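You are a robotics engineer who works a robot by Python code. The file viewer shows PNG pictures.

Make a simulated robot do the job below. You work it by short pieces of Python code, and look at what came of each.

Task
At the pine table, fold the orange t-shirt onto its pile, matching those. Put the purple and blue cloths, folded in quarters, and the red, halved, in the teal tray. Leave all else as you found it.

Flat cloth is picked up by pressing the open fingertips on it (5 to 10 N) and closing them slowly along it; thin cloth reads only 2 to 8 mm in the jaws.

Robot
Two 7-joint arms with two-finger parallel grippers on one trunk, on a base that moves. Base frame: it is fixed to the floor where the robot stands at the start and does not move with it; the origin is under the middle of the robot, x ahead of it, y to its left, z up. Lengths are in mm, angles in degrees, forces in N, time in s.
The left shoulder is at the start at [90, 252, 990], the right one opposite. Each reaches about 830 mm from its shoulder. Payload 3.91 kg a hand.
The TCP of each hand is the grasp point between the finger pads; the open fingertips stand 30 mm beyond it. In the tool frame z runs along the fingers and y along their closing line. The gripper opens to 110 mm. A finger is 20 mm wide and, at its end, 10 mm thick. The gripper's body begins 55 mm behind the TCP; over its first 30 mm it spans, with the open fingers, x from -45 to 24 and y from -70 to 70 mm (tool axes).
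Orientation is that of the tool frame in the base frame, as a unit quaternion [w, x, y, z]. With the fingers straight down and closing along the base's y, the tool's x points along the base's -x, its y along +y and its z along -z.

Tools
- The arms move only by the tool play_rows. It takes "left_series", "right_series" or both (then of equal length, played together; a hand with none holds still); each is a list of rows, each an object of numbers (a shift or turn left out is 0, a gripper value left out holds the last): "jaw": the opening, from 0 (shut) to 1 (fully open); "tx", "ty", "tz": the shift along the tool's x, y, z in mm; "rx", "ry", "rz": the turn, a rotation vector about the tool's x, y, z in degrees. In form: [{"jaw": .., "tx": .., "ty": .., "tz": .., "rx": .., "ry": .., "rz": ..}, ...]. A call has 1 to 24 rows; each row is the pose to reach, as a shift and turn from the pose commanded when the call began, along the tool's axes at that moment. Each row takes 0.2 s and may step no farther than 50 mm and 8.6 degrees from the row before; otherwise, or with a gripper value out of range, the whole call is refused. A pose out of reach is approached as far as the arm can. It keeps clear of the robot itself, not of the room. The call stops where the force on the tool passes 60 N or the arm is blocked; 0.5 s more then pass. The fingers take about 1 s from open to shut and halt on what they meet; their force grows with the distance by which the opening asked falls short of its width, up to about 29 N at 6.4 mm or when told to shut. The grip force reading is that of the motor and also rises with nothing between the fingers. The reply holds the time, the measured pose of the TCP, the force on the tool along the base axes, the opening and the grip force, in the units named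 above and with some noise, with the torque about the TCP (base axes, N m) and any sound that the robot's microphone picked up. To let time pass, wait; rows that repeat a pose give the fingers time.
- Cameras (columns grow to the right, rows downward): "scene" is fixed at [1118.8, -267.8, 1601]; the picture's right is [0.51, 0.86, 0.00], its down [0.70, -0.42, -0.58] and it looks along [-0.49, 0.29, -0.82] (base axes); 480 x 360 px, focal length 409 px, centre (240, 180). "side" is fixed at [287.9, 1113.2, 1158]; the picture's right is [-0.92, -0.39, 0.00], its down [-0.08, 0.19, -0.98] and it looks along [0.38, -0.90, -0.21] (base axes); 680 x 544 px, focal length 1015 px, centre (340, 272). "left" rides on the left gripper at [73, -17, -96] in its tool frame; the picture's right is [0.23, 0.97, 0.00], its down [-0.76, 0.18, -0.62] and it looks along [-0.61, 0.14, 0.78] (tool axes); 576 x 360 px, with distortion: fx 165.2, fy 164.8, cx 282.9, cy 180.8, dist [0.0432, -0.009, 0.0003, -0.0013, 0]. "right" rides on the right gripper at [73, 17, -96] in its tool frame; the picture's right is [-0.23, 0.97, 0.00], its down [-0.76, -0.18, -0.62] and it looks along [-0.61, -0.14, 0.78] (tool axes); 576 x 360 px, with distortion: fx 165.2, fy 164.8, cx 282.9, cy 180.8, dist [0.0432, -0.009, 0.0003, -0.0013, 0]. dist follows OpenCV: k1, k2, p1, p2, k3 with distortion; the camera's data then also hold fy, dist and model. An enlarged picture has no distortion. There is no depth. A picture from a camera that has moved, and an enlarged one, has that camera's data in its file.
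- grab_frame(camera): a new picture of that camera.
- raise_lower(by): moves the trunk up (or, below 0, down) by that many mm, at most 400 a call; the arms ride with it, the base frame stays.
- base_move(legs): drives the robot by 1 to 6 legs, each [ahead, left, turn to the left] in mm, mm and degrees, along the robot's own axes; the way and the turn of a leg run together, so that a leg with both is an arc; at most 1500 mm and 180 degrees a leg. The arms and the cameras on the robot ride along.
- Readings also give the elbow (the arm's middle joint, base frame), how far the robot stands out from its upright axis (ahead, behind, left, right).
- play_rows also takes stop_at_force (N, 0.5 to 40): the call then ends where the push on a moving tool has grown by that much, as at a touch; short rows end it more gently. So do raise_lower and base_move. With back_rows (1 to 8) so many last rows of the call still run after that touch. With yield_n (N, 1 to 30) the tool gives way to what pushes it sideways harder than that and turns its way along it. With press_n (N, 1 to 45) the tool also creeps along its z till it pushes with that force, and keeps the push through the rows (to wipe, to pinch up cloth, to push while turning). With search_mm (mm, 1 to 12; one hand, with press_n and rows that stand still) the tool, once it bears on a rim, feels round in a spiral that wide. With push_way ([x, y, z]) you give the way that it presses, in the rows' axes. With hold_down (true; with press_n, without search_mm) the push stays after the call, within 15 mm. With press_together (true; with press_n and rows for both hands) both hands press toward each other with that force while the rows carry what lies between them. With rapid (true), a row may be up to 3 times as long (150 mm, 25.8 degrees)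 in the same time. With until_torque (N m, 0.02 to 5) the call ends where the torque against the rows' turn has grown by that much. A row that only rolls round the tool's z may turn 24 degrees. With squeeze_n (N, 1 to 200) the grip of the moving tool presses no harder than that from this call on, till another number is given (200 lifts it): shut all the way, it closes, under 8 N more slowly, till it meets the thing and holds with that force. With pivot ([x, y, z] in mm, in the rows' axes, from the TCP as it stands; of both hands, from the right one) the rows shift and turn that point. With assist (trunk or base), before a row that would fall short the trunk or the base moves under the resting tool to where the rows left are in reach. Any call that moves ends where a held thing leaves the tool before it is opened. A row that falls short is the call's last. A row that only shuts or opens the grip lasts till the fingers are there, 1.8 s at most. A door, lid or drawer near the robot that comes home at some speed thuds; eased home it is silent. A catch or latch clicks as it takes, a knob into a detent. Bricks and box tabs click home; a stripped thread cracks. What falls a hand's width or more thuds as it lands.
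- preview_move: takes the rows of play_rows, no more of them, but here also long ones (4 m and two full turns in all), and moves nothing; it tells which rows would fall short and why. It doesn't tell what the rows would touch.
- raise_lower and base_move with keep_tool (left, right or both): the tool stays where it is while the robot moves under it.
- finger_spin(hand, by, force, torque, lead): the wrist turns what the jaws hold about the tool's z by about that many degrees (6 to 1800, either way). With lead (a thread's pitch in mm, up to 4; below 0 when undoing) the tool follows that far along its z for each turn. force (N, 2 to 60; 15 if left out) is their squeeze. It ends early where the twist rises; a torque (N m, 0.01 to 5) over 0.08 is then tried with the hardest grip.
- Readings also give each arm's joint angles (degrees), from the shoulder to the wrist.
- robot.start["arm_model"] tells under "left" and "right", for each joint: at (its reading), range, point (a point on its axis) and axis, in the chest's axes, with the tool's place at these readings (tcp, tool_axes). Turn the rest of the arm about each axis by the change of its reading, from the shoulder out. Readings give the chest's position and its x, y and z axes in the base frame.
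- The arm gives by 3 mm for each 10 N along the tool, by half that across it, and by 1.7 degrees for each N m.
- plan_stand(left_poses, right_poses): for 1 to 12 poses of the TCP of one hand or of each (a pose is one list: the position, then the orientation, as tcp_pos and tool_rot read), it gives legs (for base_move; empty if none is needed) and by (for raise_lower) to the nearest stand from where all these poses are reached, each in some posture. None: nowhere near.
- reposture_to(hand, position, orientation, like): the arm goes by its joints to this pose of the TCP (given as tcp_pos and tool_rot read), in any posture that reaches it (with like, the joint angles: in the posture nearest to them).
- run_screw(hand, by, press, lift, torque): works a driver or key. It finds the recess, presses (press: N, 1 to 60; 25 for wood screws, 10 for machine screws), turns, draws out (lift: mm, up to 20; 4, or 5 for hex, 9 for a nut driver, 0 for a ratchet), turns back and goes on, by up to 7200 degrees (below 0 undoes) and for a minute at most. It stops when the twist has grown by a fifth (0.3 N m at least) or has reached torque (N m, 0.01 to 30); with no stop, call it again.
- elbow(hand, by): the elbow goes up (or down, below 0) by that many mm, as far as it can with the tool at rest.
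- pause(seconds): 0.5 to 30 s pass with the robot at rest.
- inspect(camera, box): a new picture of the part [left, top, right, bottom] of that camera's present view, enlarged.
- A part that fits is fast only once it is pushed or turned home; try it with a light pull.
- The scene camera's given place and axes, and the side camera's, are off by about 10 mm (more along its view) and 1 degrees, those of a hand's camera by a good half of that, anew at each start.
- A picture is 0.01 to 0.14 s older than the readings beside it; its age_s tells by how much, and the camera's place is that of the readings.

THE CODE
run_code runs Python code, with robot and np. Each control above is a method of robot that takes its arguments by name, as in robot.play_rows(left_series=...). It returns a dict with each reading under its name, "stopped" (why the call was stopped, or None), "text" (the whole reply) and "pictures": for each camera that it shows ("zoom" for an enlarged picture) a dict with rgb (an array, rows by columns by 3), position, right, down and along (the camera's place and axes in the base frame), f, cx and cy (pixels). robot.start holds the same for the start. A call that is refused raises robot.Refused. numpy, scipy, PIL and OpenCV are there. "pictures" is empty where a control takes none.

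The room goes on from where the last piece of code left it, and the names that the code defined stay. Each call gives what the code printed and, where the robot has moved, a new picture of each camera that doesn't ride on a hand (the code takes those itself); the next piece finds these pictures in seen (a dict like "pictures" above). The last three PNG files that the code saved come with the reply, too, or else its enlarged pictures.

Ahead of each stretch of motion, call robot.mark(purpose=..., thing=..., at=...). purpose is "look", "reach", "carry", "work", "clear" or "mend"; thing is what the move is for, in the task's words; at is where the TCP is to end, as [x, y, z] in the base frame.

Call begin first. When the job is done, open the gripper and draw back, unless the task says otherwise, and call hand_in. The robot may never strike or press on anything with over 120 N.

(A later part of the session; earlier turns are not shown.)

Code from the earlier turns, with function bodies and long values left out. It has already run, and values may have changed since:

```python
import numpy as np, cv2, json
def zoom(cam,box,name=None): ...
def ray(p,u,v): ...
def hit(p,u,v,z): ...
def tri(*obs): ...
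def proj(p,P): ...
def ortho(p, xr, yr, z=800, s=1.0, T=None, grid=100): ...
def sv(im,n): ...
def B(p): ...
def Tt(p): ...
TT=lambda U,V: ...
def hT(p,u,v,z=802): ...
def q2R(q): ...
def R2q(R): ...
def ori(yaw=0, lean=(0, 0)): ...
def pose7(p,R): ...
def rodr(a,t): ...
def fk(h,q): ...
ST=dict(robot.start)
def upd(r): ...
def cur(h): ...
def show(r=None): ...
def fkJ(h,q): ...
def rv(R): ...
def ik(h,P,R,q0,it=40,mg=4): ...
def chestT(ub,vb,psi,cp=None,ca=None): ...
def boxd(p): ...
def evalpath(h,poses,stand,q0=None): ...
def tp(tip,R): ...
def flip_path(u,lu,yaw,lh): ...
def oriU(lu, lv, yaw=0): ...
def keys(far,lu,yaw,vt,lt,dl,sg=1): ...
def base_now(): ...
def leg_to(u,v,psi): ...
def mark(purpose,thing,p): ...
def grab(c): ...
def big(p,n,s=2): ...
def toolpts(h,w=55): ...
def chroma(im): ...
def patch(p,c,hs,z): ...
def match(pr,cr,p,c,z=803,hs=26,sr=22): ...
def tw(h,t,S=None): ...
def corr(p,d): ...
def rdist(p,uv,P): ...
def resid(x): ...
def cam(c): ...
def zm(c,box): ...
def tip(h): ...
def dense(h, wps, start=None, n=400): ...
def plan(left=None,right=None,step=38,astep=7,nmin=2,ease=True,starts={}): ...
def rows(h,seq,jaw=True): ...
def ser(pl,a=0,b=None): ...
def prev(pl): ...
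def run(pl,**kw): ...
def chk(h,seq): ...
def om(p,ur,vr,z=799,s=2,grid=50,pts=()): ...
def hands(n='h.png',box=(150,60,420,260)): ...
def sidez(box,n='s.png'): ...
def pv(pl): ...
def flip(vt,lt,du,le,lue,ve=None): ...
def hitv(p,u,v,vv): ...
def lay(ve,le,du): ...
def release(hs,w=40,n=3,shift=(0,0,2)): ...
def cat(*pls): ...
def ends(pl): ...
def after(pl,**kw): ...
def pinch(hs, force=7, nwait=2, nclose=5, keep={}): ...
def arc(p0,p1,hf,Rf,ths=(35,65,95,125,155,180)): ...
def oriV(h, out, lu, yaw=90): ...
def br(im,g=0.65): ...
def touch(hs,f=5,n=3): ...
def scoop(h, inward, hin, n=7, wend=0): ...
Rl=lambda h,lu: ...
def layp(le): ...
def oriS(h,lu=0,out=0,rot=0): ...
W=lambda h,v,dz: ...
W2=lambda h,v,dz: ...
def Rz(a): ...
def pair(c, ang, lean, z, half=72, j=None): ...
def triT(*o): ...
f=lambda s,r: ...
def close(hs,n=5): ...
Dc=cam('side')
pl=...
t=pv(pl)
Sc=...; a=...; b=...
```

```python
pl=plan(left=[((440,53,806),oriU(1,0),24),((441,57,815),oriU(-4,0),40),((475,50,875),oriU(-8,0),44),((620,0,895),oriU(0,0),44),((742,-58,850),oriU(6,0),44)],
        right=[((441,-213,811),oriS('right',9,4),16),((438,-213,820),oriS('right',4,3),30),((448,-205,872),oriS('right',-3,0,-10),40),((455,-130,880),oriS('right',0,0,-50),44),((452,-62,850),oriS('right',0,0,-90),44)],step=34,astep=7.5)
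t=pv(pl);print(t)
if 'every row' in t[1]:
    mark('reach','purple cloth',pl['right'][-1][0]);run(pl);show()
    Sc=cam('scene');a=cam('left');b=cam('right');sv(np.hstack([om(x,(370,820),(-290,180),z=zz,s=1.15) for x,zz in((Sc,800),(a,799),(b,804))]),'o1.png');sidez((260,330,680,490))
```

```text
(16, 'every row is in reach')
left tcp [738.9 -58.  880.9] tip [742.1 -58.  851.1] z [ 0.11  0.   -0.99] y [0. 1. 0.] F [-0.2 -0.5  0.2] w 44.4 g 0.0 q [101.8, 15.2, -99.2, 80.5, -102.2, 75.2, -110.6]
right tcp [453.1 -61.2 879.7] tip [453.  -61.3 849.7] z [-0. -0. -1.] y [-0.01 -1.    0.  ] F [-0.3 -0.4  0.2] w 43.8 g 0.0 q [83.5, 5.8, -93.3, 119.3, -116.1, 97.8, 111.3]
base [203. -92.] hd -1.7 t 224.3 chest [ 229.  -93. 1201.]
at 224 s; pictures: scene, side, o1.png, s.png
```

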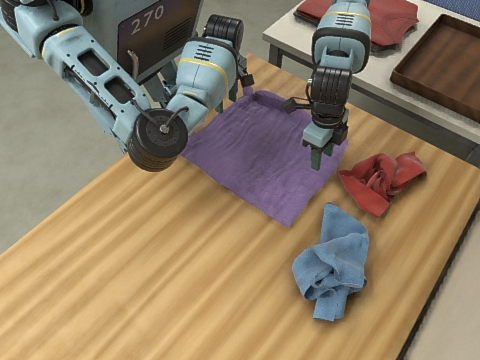

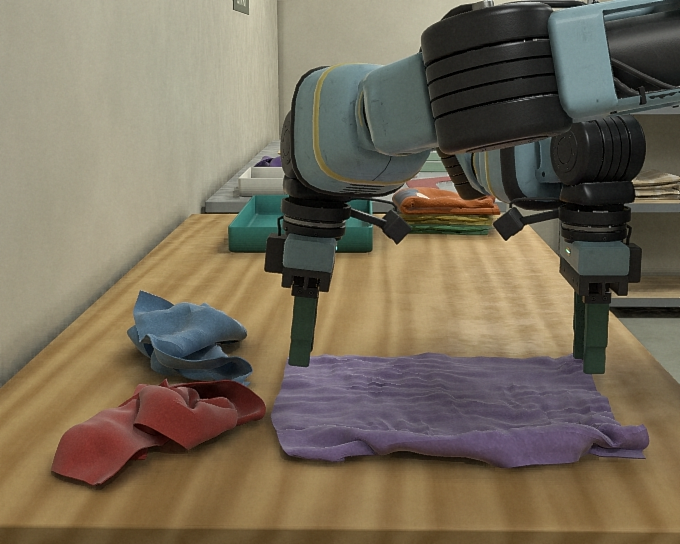

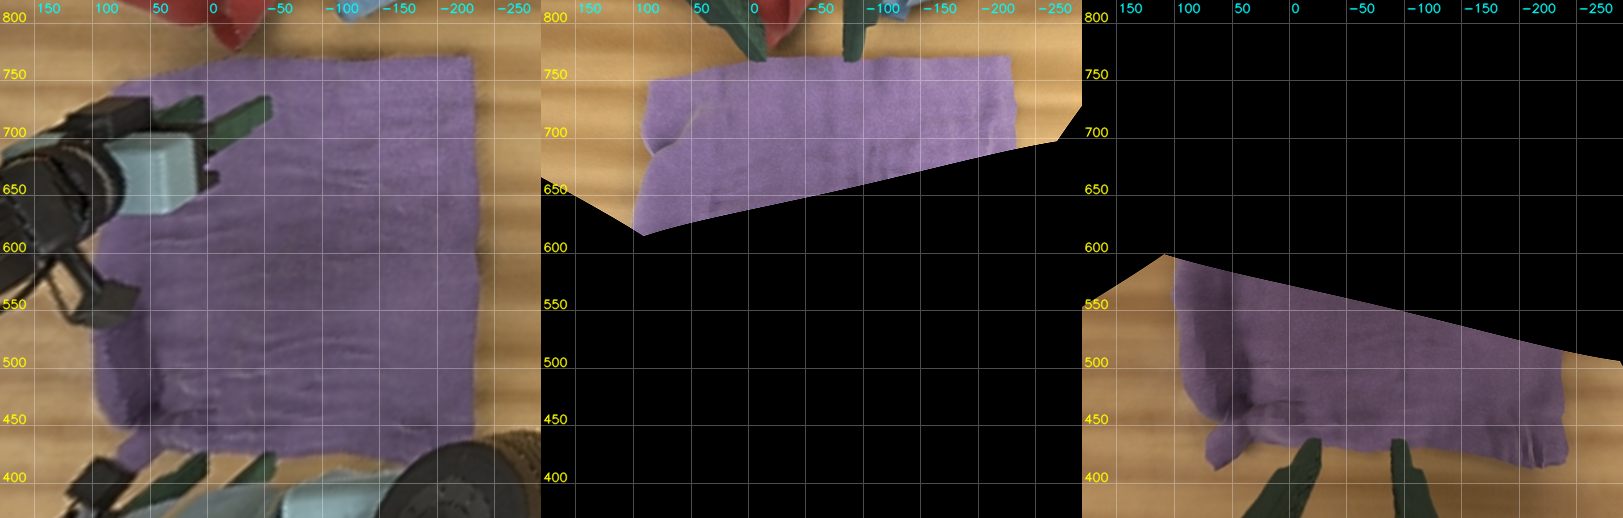

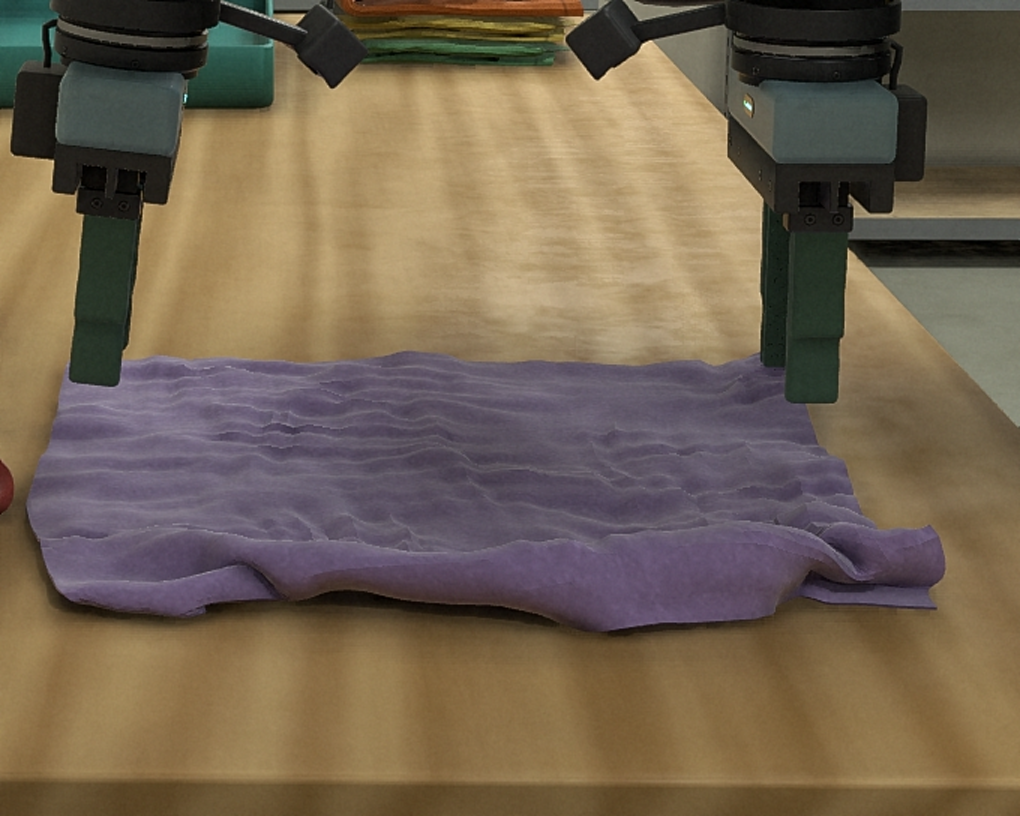

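```python
run(plan(left=[((753,-58,804),oriU(2,0))],right=[((448,-66,809),oriS('right',0,0,-90))],step=20))
r=pinch(['left','right'],force=7,nwait=3,nclose=4)
a,b=hands(box=(220,90,360,180))
```

```text
left tcp [751.8 -58.7 828. ] tip [752.9 -58.9 798. ] z [ 0.04 -0.   -1.  ] y [-0.  1. -0.] F [-1.2 -0.4  6.8] w 6.8 g 3.5 q [96.4, 10.8, -99.6, 67.7, -100.2, 72.4, -118.5]
right tcp [446.8 -65.9 832. ] tip [446.7 -65.9 802. ] z [-0. -0. -1.] y [ 0.01 -1.    0.  ] F [0.3 0.4 7. ] w 4.0 g 3.6 q [79.8, 7.1, -98.4, 116.6, -122.5, 93.4, 109.0]
base [203. -92.] hd -1.7 t 232.6 chest [ 228.  -93. 1201.]
at 233 s; pictures: scene, side, h.png
```

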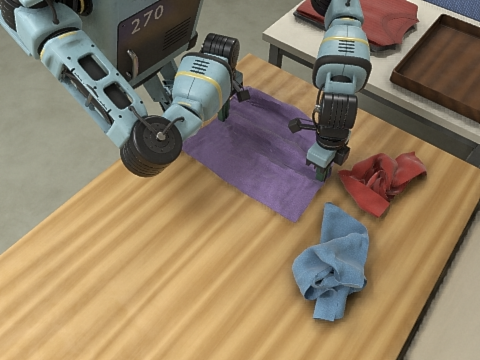

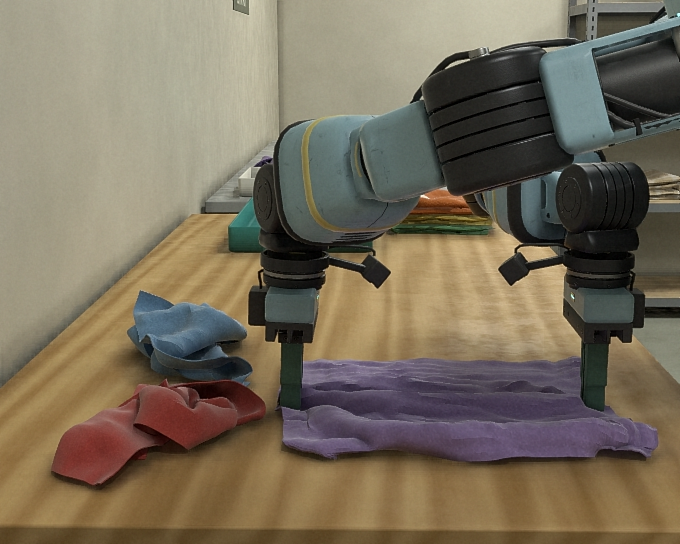

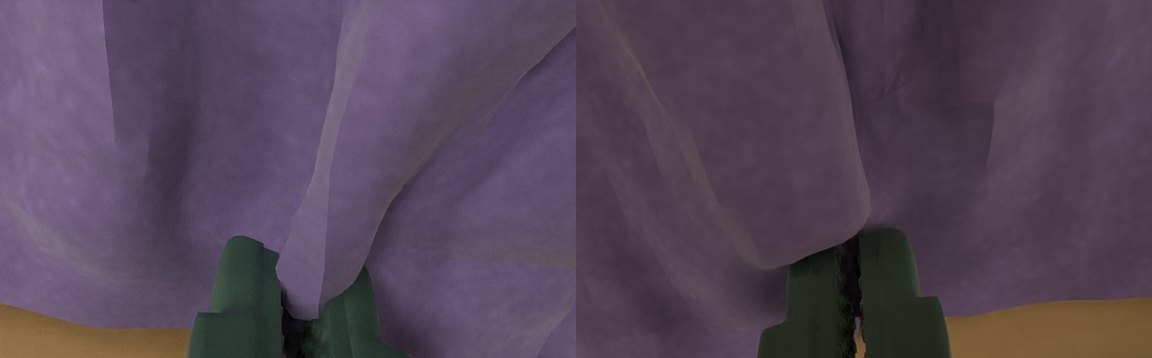

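```python
def pair2(c,ang,lean,z,half,yl=0,yr=-180,ll=0,lr=0,j=None):
    d=Rz(ang)@np.array([1.,0,0]);c=np.array([c[0],c[1],0.])
    return (c+d*half+[0,0,z],Rz(ang)@oriU(ll,lean,yl),j),(c-d*half+[0,0,z+5],Rz(ang)@oriU(lr,lean,yr),j)
K=[pair2((603,-62),1.5,0,880,153),pair2((615,-65),3,0,975,154),pair2((640,-75),45,-4,1000,155),pair2((655,-85),90,-8,1000,156)]
pl=plan(left=[k[0] for k in K],right=[k[1] for k in K],step=24,astep=7)
t=pv(pl);print(t)
if 'every row' in t[1]:
    mark('work','purple cloth',pl['right'][-1][0]);run(pl);show()
    zs=sidez((240,170,520,460));z=zm('scene',[190,40,410,205]);big(z,'z1.png')
```

```text
(22, 'every row is in reach')
left tcp [ 652.1   71.5 1026.9] tip [656.1  71.6 997.2] z [ 0.13  0.   -0.99] y [-0.99  0.   -0.13] F [ 0.3 -0.7  0.2] w 2.4 g 29.2 q [113.9, 43.8, -90.7, 117.6, -94.4, 88.5, -14.9]
right tcp [ 651.2 -243.  1031.4] tip [ 655.3 -243.1 1001.7] z [ 0.14 -0.   -0.99] y [ 0.99 -0.01  0.14] F [-0.1 -0.1 -0.4] w 1.8 g 28.8 q [109.4, 37.4, -84.7, 114.3, -96.5, 92.9, -14.7]
base [203. -92.] hd -1.7 t 237.5 chest [ 229.  -93. 1202.]
at 238 s; pictures: scene, side, s.png, z1.png
```

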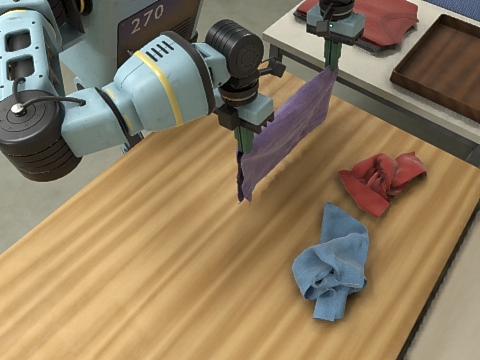

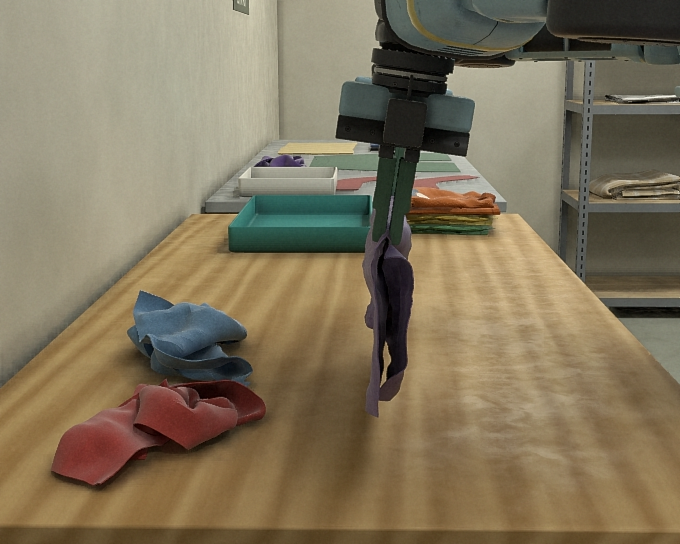

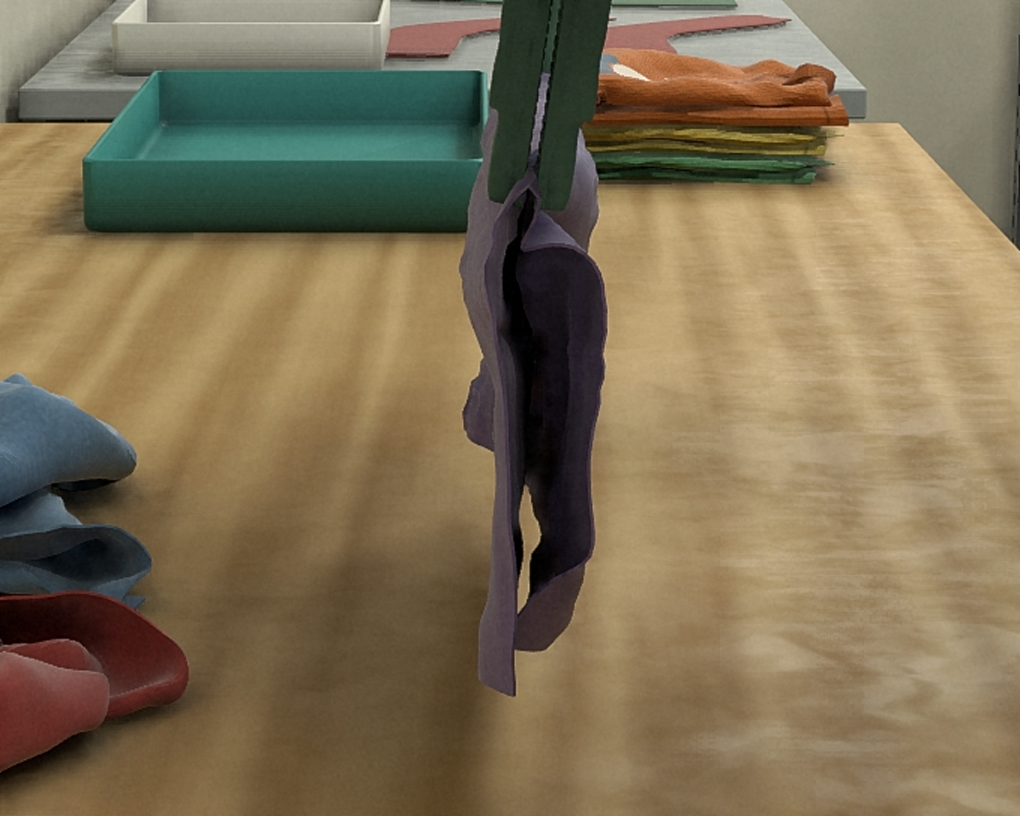

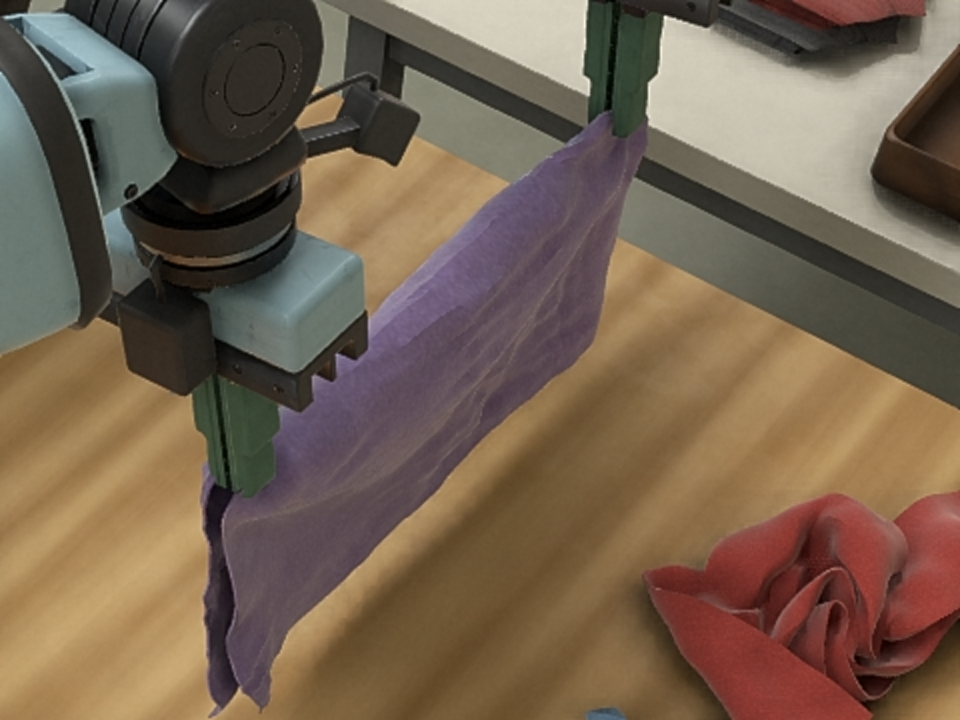

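```python
W=lambda h,v,dz:[((700,v,990+dz),oriS(h,10)),((685,v,957+dz),oriS(h,12)),((622,v,897+dz),oriS(h,16)),((548,v,835+dz),oriS(h,19)),((512,v,805+dz),oriS(h,21))]
pl=plan(left=W('left',72,0),right=W('right',-243,4),step=20,astep=4)
W2=lambda h,v,dz:[((507,v,807+dz),oriS(h,20),14),((498,v,813+dz),oriS(h,17),28),((490,v,845+dz),oriS(h,6),36)]
p2=after(pl,left=W2('left',72,0)+[((590,20,890),oriU(-3,0,135),44),((665,-84,850),oriU(-8,0,180),44)],
         right=W2('right',-243,4)+[((500,-170,880),oriU(2,0,-135),44),((512,-88,852),oriU(6,0,-180),44)],step=30,astep=7.5);n=len(pl['left'])
t=pv(p2);print(t)
if 'every row' in t[1]:
    mark('work','purple cloth',pl['right'][-1][0]);run(pl);mark('reach','purple cloth',p2['right'][-1][0]);run({h:s[n:] for h,s in p2.items()});show()
    a=cam('left');b=cam('right');Sc=cam('scene')
    sv(np.vstack([om(x,ur,(-320,160),z=zz,s=2) for x,zz,ur in((a,799,(570,740)),(b,805,(450,600)),(Sc,801,(450,740)))]),'o1.png');zs=sidez((320,330,600,480))
```

```text
(33, 'every row is in reach')
left tcp [669.1 -83.9 877. ] tip [664.7 -83.7 847.3] z [-0.15  0.01 -0.99] y [-0.   -1.   -0.01] F [ 0.2 -0.3  0.4] w 44.0 g 0.0 q [94.1, 12.9, -89.5, 82.3, -97.5, 87.9, 71.0]
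right tcp [509.  -88.2 881.9] tip [512.2 -88.1 852.1] z [ 0.11  0.   -0.99] y [-0. -1. -0.] F [-0.3 -0.6  0.2] w 43.8 g 0.0 q [82.1, 11.9, -88.8, 119.0, -122.9, 100.3, 102.5]
base [203. -92.] hd -1.7 t 245.1 chest [ 229.  -93. 1200.]
at 245 s; pictures: scene, side, o1.png, s.png
```

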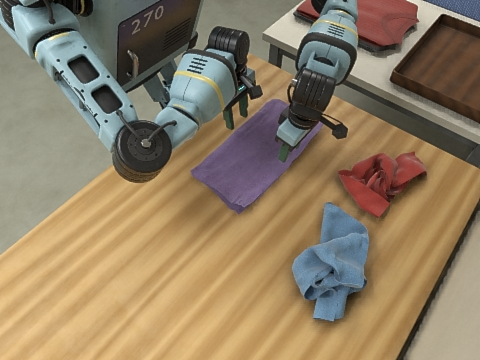

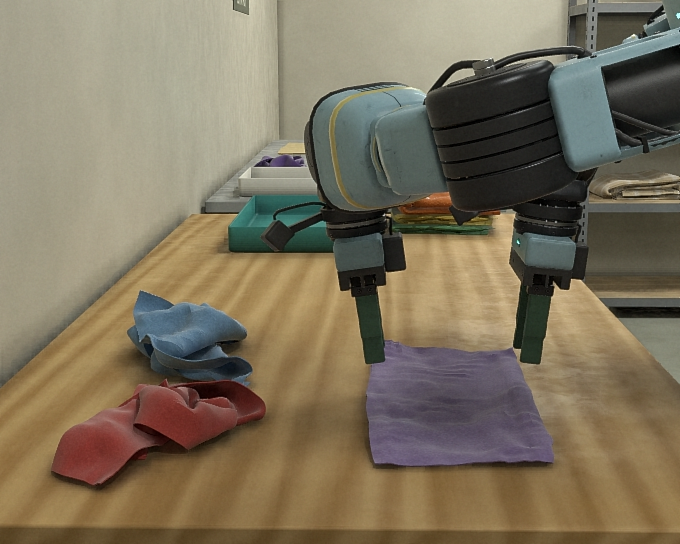

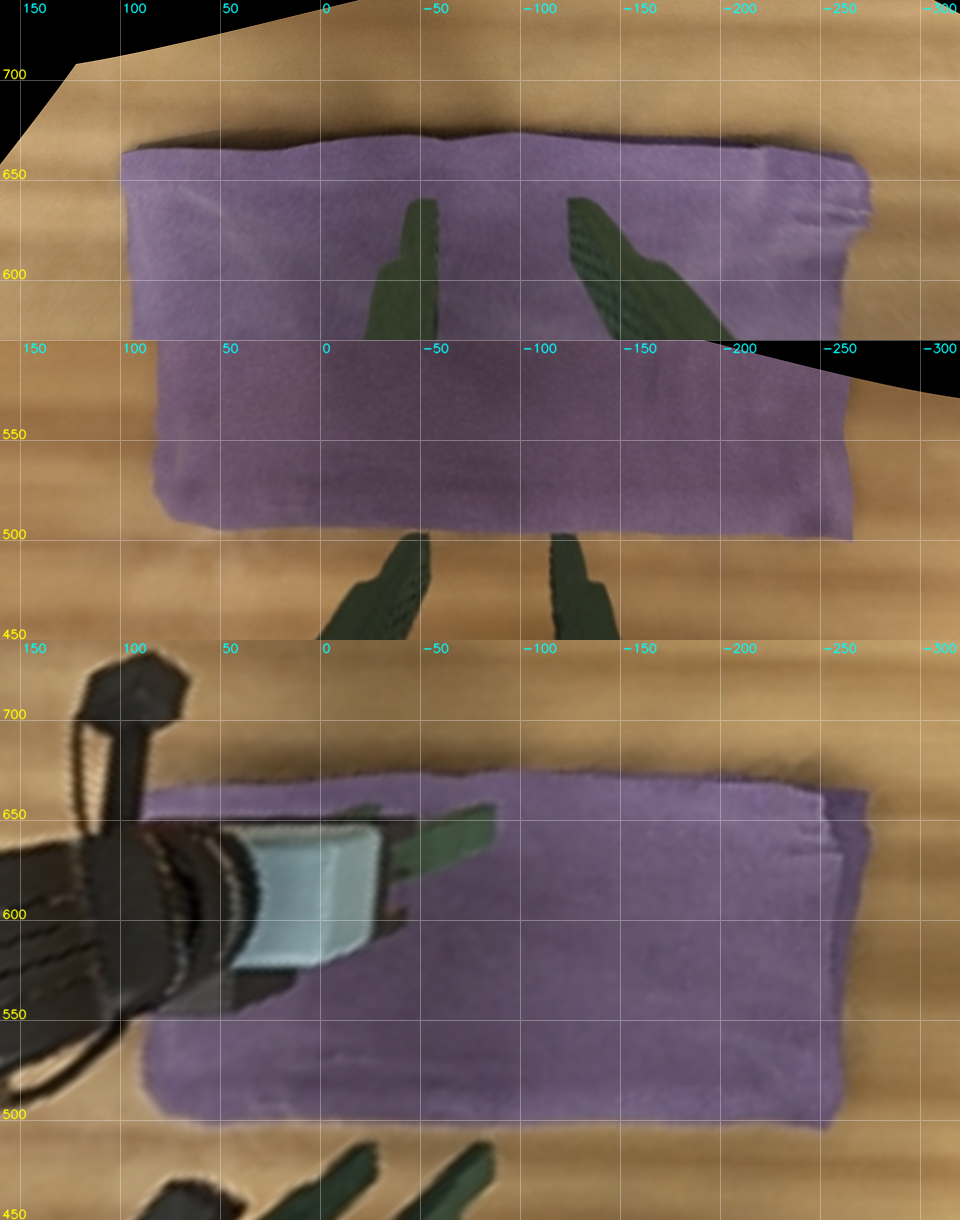

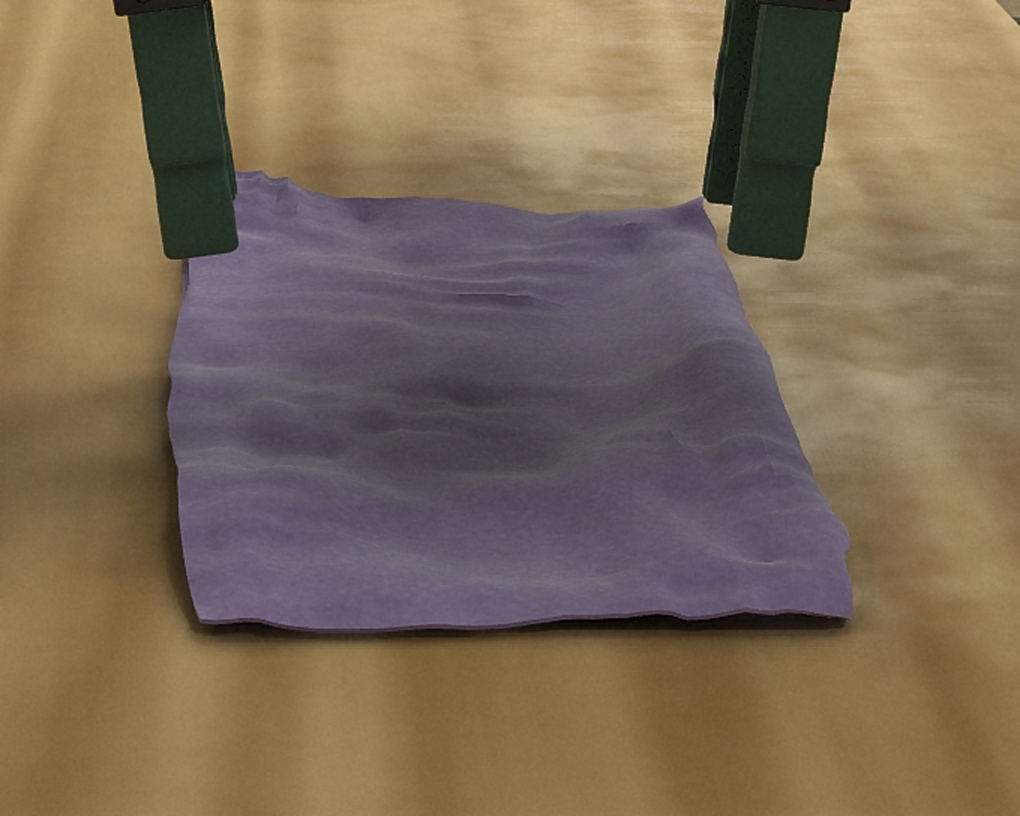

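```python
a=zm('left',[180,60,390,150]);z=zm('scene',[265,135,325,185]);z2=zm('scene',[230,175,290,220])
sv(br(np.vstack([cv2.resize(a['rgb'],None,fx=2.5,fy=2.5,interpolation=cv2.INTER_CUBIC)[200:700],cv2.resize(np.hstack([z['rgb'],z2['rgb']]),None,fx=1.5,fy=1.5,interpolation=cv2.INTER_CUBIC)]),0.6),'o1.png')
```

```text
at 245 s; pictures: o1.png
```

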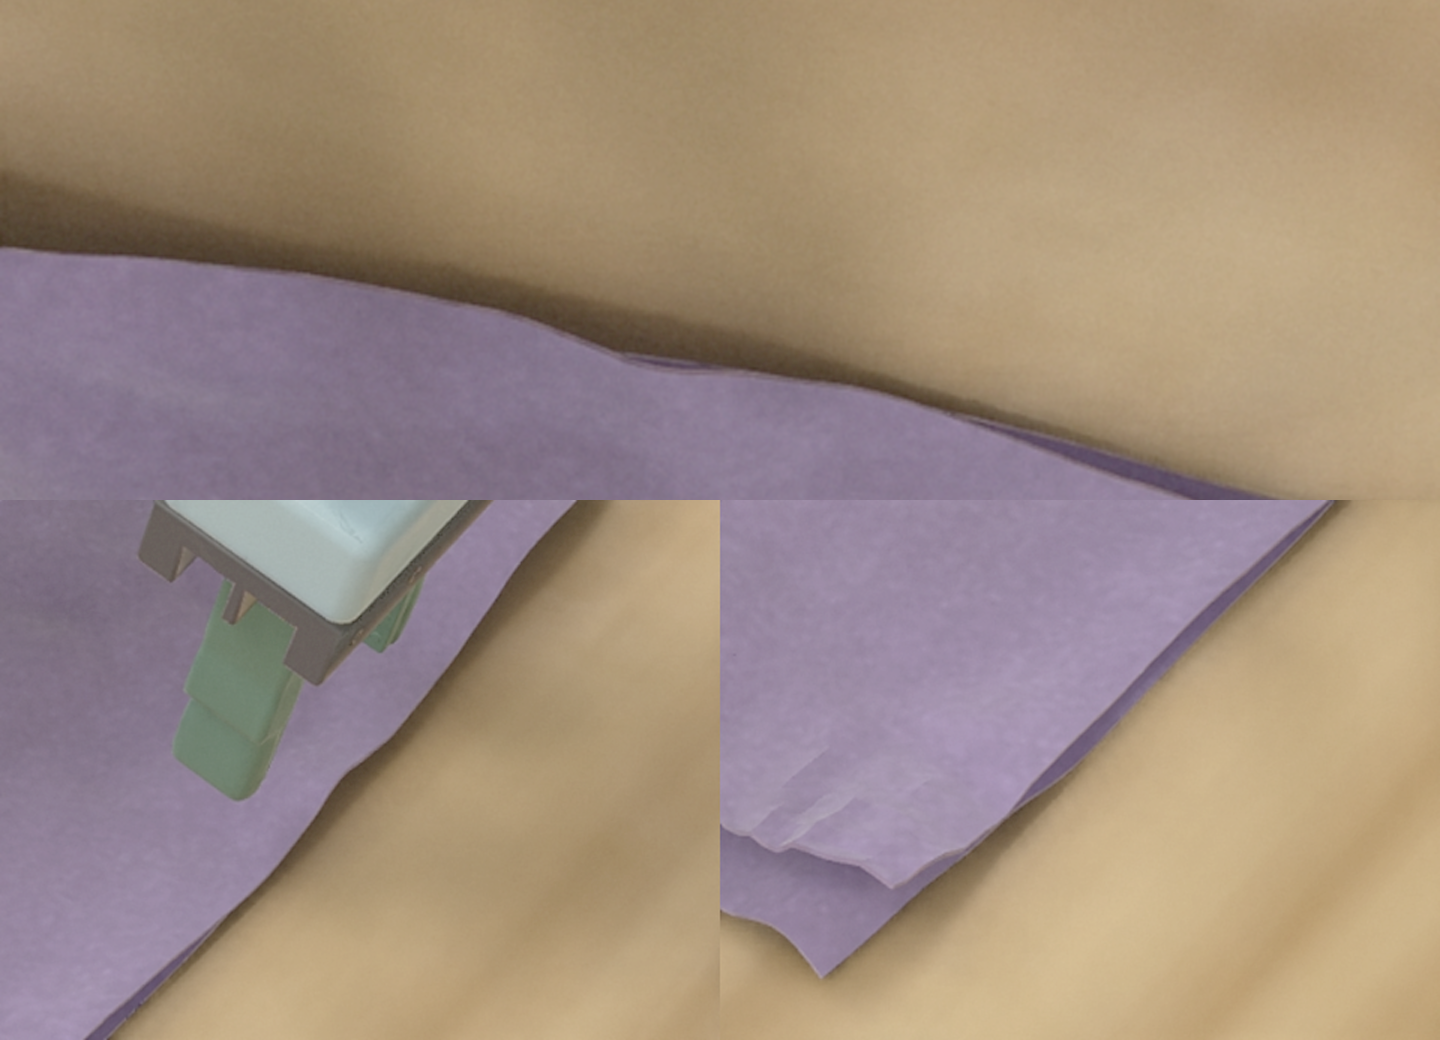

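```python
run(plan(right=[((520,-90,811),oriU(3,0,-180))],step=20))
r=pinch(['right'],force=7,nwait=3,nclose=4)
if ST['right_grip_width']>1:
    mark('work','purple cloth',(503,-90,840))
    run(plan(right=[((512,-90,809),oriU(3,0,-180)),((503,-90,809),oriU(3,0,-180))],step=8));show()
    a=zm('left',[130,40,440,200]);sv(br(om(a,(620,700),(-230,60),z=798,s=4.5,grid=10),0.7),'o1.png');b=zm('right',[220,90,360,180]);sv(br(b['rgb']),'h.png')
```

```text
left tcp [668.5 -84.  877. ] tip [664.1 -83.8 847.3] z [-0.14  0.01 -0.99] y [-0.   -1.   -0.01] F [-0.  -0.3  0.4] w 44.0 g 0.1 q [94.1, 12.9, -89.5, 82.5, -97.6, 87.8, 71.1]
right tcp [519.  -90.  833.7] tip [520.4 -90.  803.7] z [ 0.05 -0.   -1.  ] y [ 0. -1.  0.] F [-1.3 -1.3  8.1] w 1.8 g 28.9 q [78.7, 13.0, -91.1, 112.0, -124.5, 94.2, 96.2]
base [203. -92.] hd -1.7 t 249.3 chest [ 229.  -93. 1200.]
left tcp [668.7 -84.  877.1] tip [664.3 -83.8 847.4] z [-0.14  0.01 -0.99] y [-0.   -1.   -0.01] F [-0.1 -0.4  0.3] w 44.0 g 0.1 q [94.1, 12.9, -89.5, 82.5, -97.6, 87.8, 71.1]
right tcp [501.1 -90.  836.7] tip [502.8 -90.  806.7] z [ 0.06  0.   -1.  ] y [ 0. -1. -0.] F [ 0.1 -0.6  1.1] w 1.8 g 28.3 q [77.9, 12.9, -91.8, 115.3, -125.9, 95.7, 99.6]
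base [203. -92.] hd -1.7 t 250.4 chest [ 229.  -93. 1200.]
at 250 s; pictures: scene, side, o1.png, h.png
```

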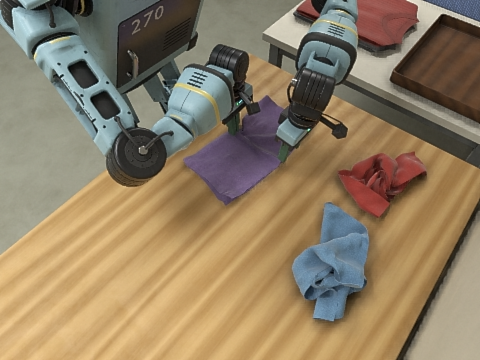

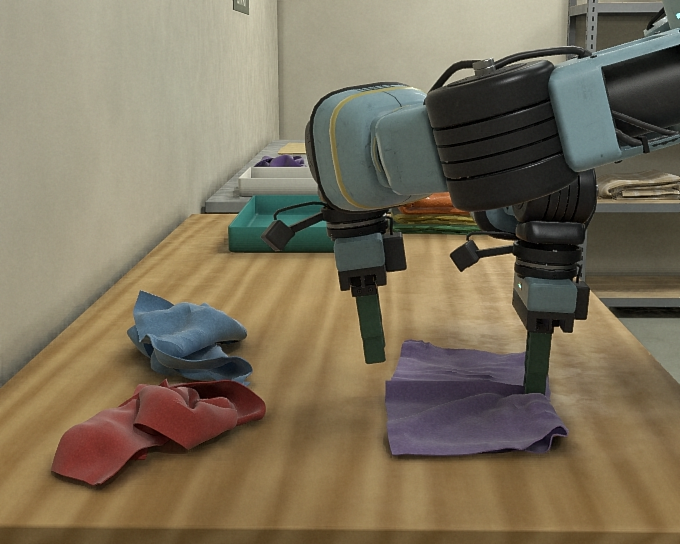

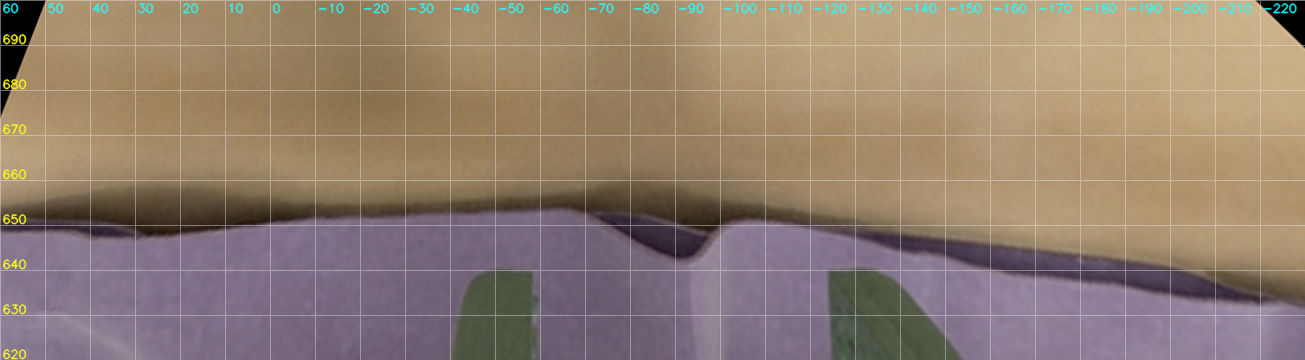

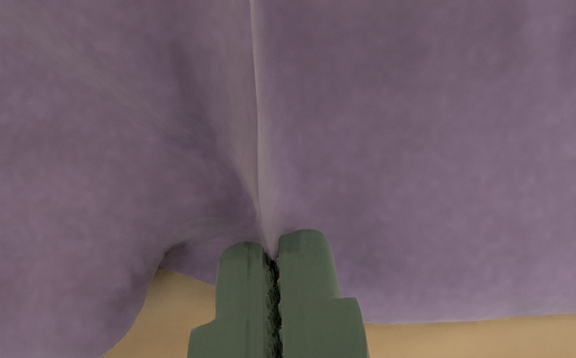

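```python
pl=plan(left=[((655,-86,845),oriU(-7,0,135),46),((642,-86,825),oriU(-6,0,90),48),((641,-86,806),oriU(-6,0,90),48)],right=[((503,-90,808),oriU(9,0,-180)),((503,-90,808),oriU(15,0,-180)),((503,-90,808),oriU(15,0,-180))],astep=7.5,step=20)
t=pv(pl);print(t)
if 'every row' in t[1]:
    mark('reach','purple cloth',(644,-86,832));run(pl);touch(['left'],4,4)
    a=zm('left',[200,80,380,200]);zs=zm('side',[340,340,460,430]);sv(br(np.hstack([cv2.resize(a['rgb'],(870,544),interpolation=cv2.INTER_CUBIC),zs['rgb']]),0.7),'h.png')
```

```text
(14, 'every row is in reach')
left tcp [644.  -86.1 830.2] tip [641.1 -86.1 800.3] z [-0.1 -0.  -1. ] y [-1.  -0.   0.1] F [ 0.  -0.4  0.4] w 47.2 g 0.1 q [92.2, 13.7, -96.1, 86.7, -101.8, 80.2, -13.6]
right tcp [495.6 -90.  836.7] tip [503.3 -90.  807.7] z [ 0.26 -0.   -0.97] y [-0. -1.  0.] F [-0.2 -0.5  0.1] w 1.8 g 27.9 q [78.1, 11.5, -97.4, 120.4, -138.6, 99.1, 106.5]
base [203. -92.] hd -1.7 t 254.6 chest [ 229.  -93. 1200.]
at 255 s; pictures: scene, side, h.png
```

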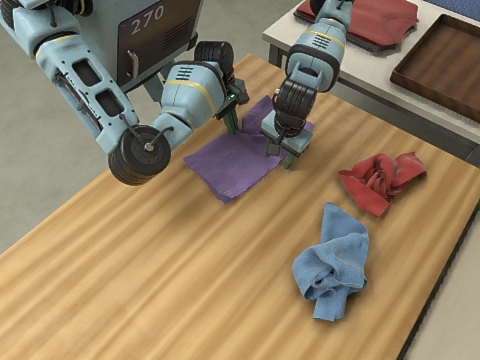

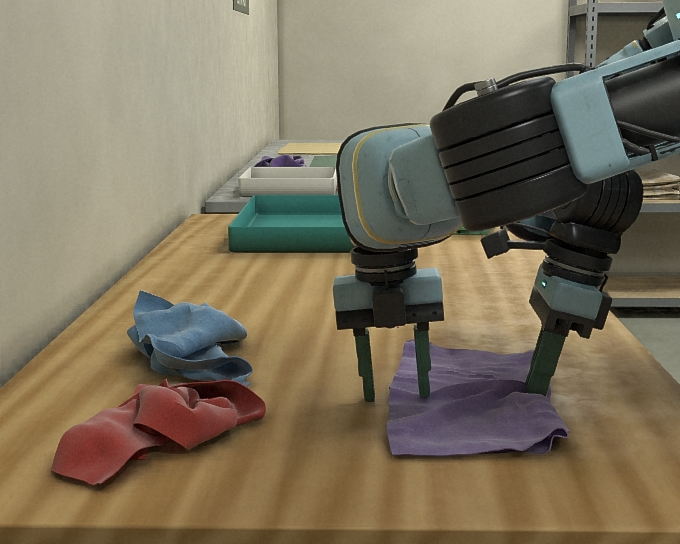

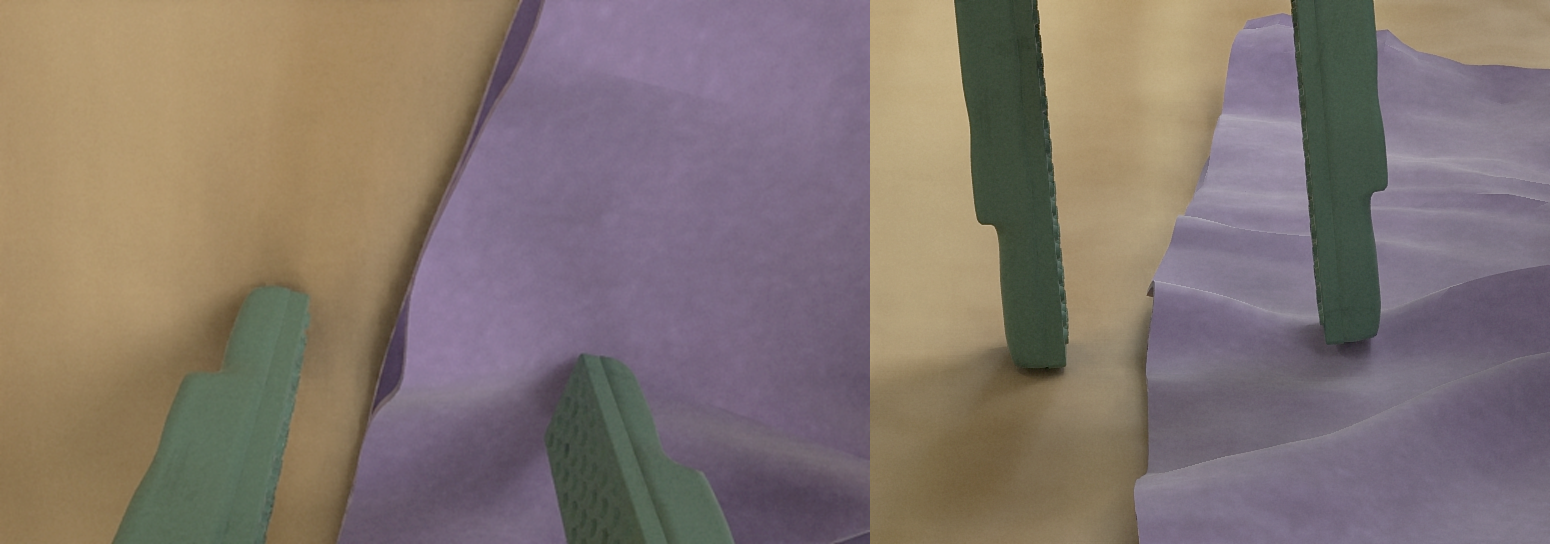

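```python
touch(['left'],4,3)
run({'left':scoop('left',(-1,0,0),2.5,n=6)});show()
a=zm('left',[220,100,360,187]);zs=zm('side',[360,345,470,428]);sv(br(np.hstack([cv2.resize(a['rgb'],(870,544),interpolation=cv2.INTER_CUBIC),zs['rgb']]),0.7),'h.png')
```

```text
left tcp [644.  -86.3 829.8] tip [641.1 -86.3 799.9] z [-0.09 -0.   -1.  ] y [-1.   -0.01  0.09] F [0.3 1.7 5.5] w 47.0 g 0.1 q [92.2, 13.7, -96.2, 86.8, -102.1, 80.1, -13.3]
right tcp [495.4 -89.8 836.6] tip [503.2 -89.9 807.6] z [ 0.26 -0.   -0.97] y [-0. -1.  0.] F [-0.2 -0.5  0.1] w 1.8 g 28.3 q [78.1, 11.5, -97.5, 120.4, -138.6, 99.1, 106.5]
base [203. -92.] hd -1.7 t 255.4 chest [ 229.  -92. 1200.]
left tcp [624.3 -85.9 832.5] tip [621.4 -86.1 802.6] z [-0.1 -0.  -1. ] y [-1.  -0.   0.1] F [ 1.7  0.6 10.4] w 4.2 g 9.0 q [92.0, 14.8, -96.5, 91.4, -102.8, 80.4, -10.0]
right tcp [495.2 -89.9 836.6] tip [503.  -90.  807.6] z [ 0.26 -0.   -0.97] y [-0. -1.  0.] F [-0.1 -0.4  0.2] w 1.8 g 28.6 q [78.1, 11.5, -97.5, 120.4, -138.6, 99.1, 106.5]
base [203. -92.] hd -1.7 t 257.3 chest [ 229.  -93. 1200.]
at 257 s; pictures: scene, side, h.png
```

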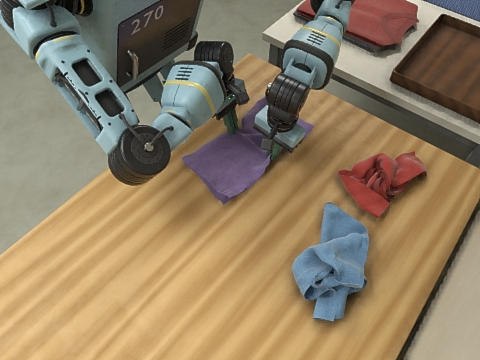

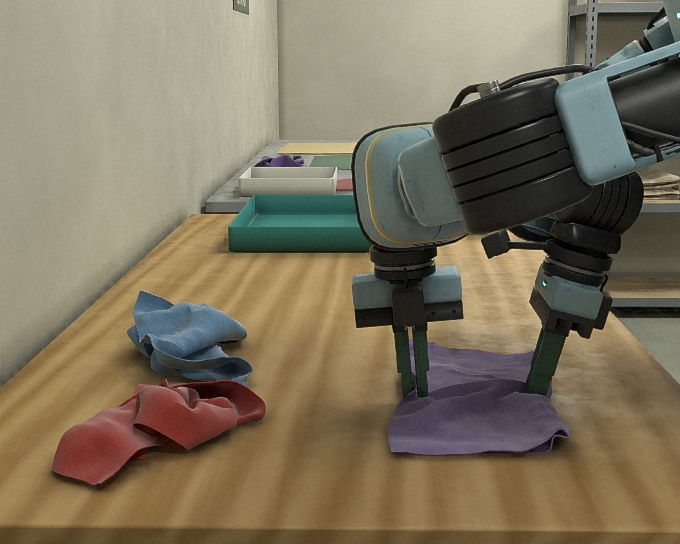

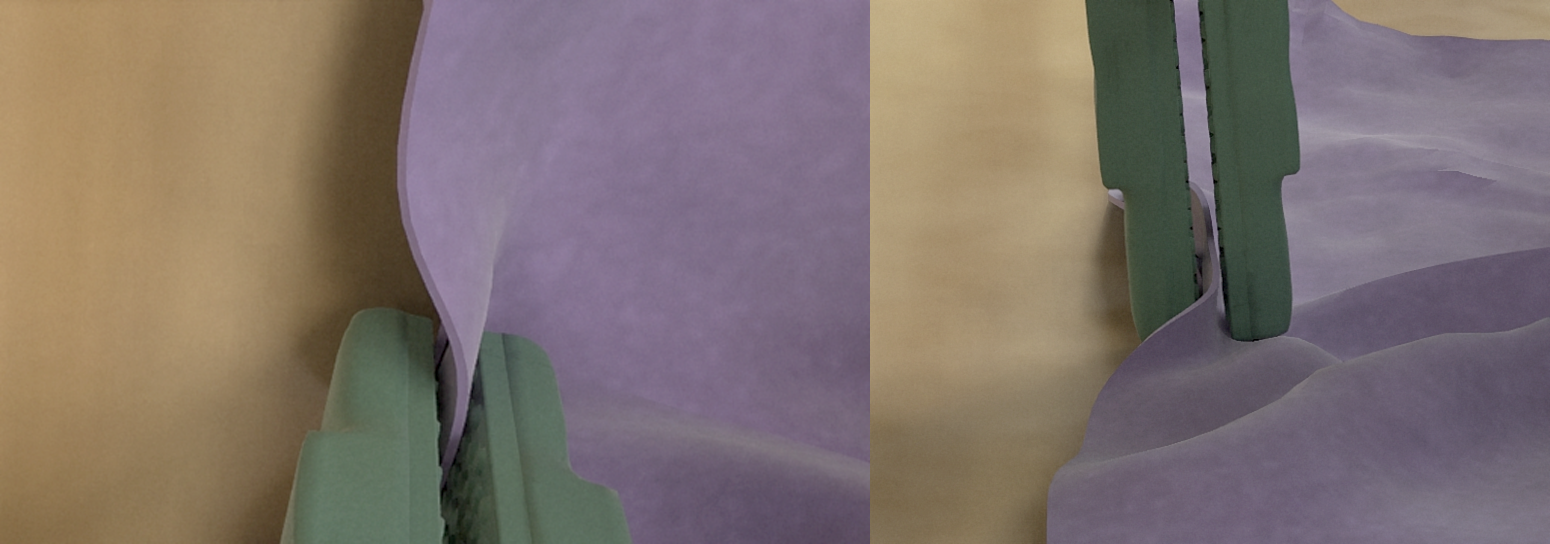

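```python
mark('work','purple cloth',(496,-90,1015))
run(plan(left=[((623,-86,845),oriU(-6,0,90))],right=[((503,-90,850),oriU(15,0,-180))],step=16));show()
z=zm('scene',[230,115,320,185]);zs=zm('side',[350,290,590,470]);sv(br(np.hstack([cv2.resize(z['rgb'],(725,544),interpolation=cv2.INTER_CUBIC),zs['rgb']]),0.7),'h.png')
```

```text
left tcp [626.1 -85.7 871.3] tip [622.8 -85.8 841.5] z [-0.11 -0.   -0.99] y [-0.99  0.    0.11] F [-0.2 -0.3  0.5] w 2.8 g 5.5 q [95.1, 15.4, -94.1, 93.7, -99.1, 84.0, -9.6]
right tcp [495.8 -90.  879. ] tip [503.6 -90.1 850. ] z [ 0.26 -0.   -0.97] y [-0. -1.  0.] F [ 0.1 -0.5  0. ] w 1.8 g 28.7 q [86.0, 10.3, -97.2, 124.2, -130.2, 99.9, 111.4]
base [203. -92.] hd -1.7 t 258.6 chest [ 229.  -93. 1201.]
at 259 s; pictures: scene, side, h.png
```

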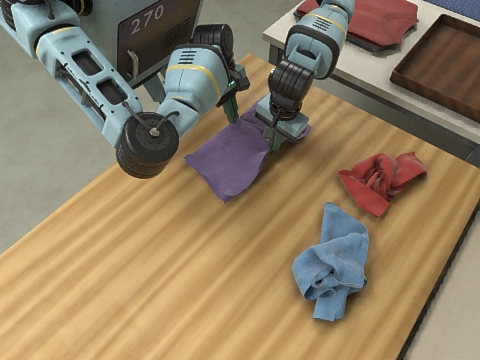

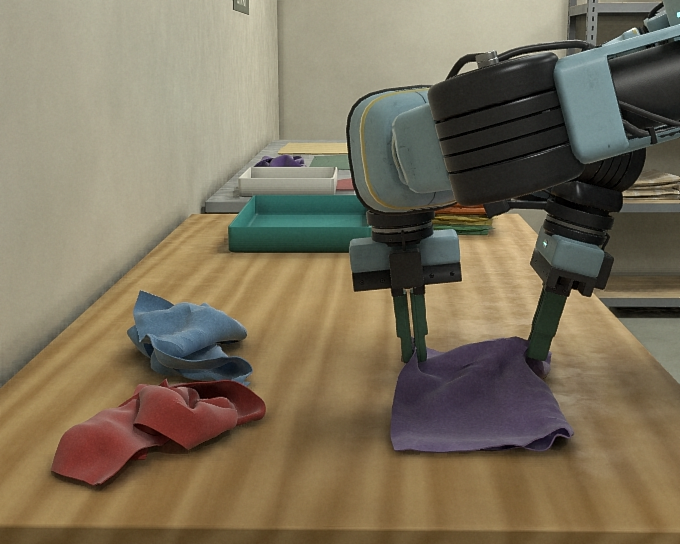

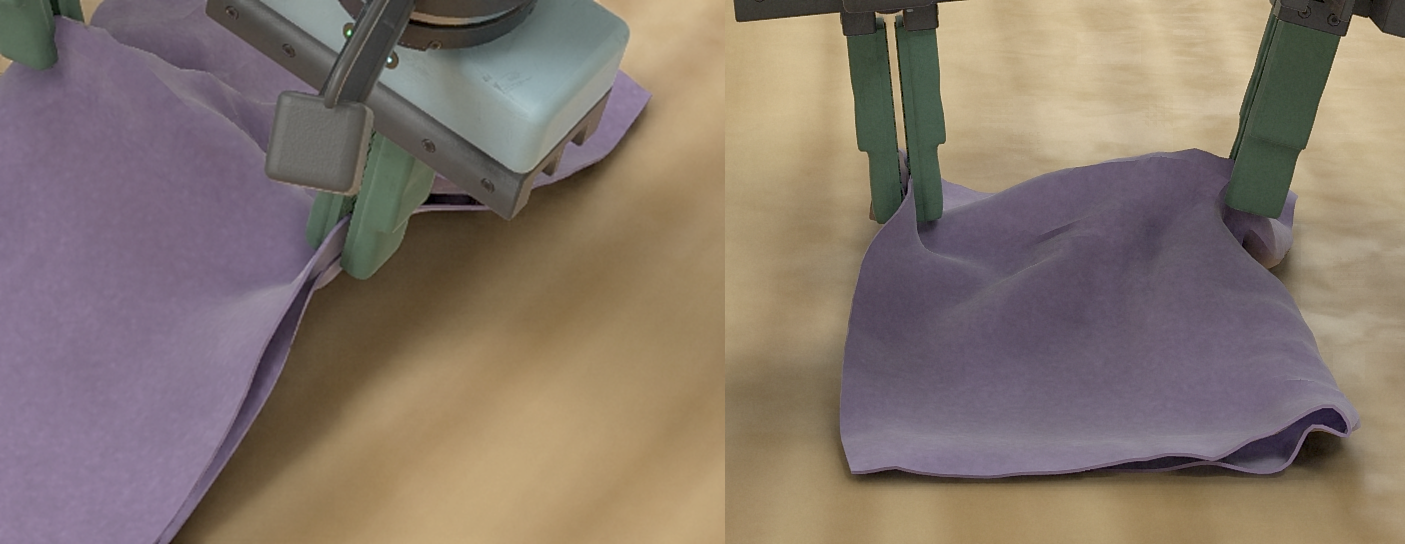

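```python
P=lambda c,ang,lean,z,half,j=None:pair2(c,ang,lean,z,half,yl=90,yr=-180,ll=-6,lr=15,j=j)
K=[P((570,-88),2,0,920,61),P((585,-88),6,0,990,62),P((615,-90),48,-5,1040,62),P((640,-92),90,-10,1055,62)]
pl=plan(left=[k[0] for k in K],right=[k[1] for k in K],step=24,astep=7)
t=pv(pl);print(t)
if 'every row' in t[1]:
    mark('carry','purple cloth',pl['right'][-1][0]);run(pl);show()
    zs=sidez((260,120,540,410));z=zm('scene',[200,30,400,180]);big(z,'z1.png')
```

```text
(20, 'every row is in reach')
left tcp [ 635.9  -28.1 1083.6] tip [ 641.   -31.3 1054.2] z [ 0.17 -0.11 -0.98] y [-0.02 -0.99  0.1 ] F [ 0.3 -0.6 -0.1] w 2.8 g 5.4 q [114.5, 30.4, -80.9, 115.1, -91.4, 91.8, 85.5]
right tcp [ 634.8 -162.4 1088.3] tip [ 639.9 -154.4 1059.8] z [ 0.17  0.27 -0.95] y [ 0.98 -0.    0.18] F [-0.6 -0.5  0.6] w 1.8 g 28.5 q [111.2, 32.4, -77.3, 115.7, -91.4, 84.9, -9.1]
base [203. -92.] hd -1.7 t 263.3 chest [ 229.  -93. 1201.]
at 264 s; pictures: scene, side, s.png, z1.png
```

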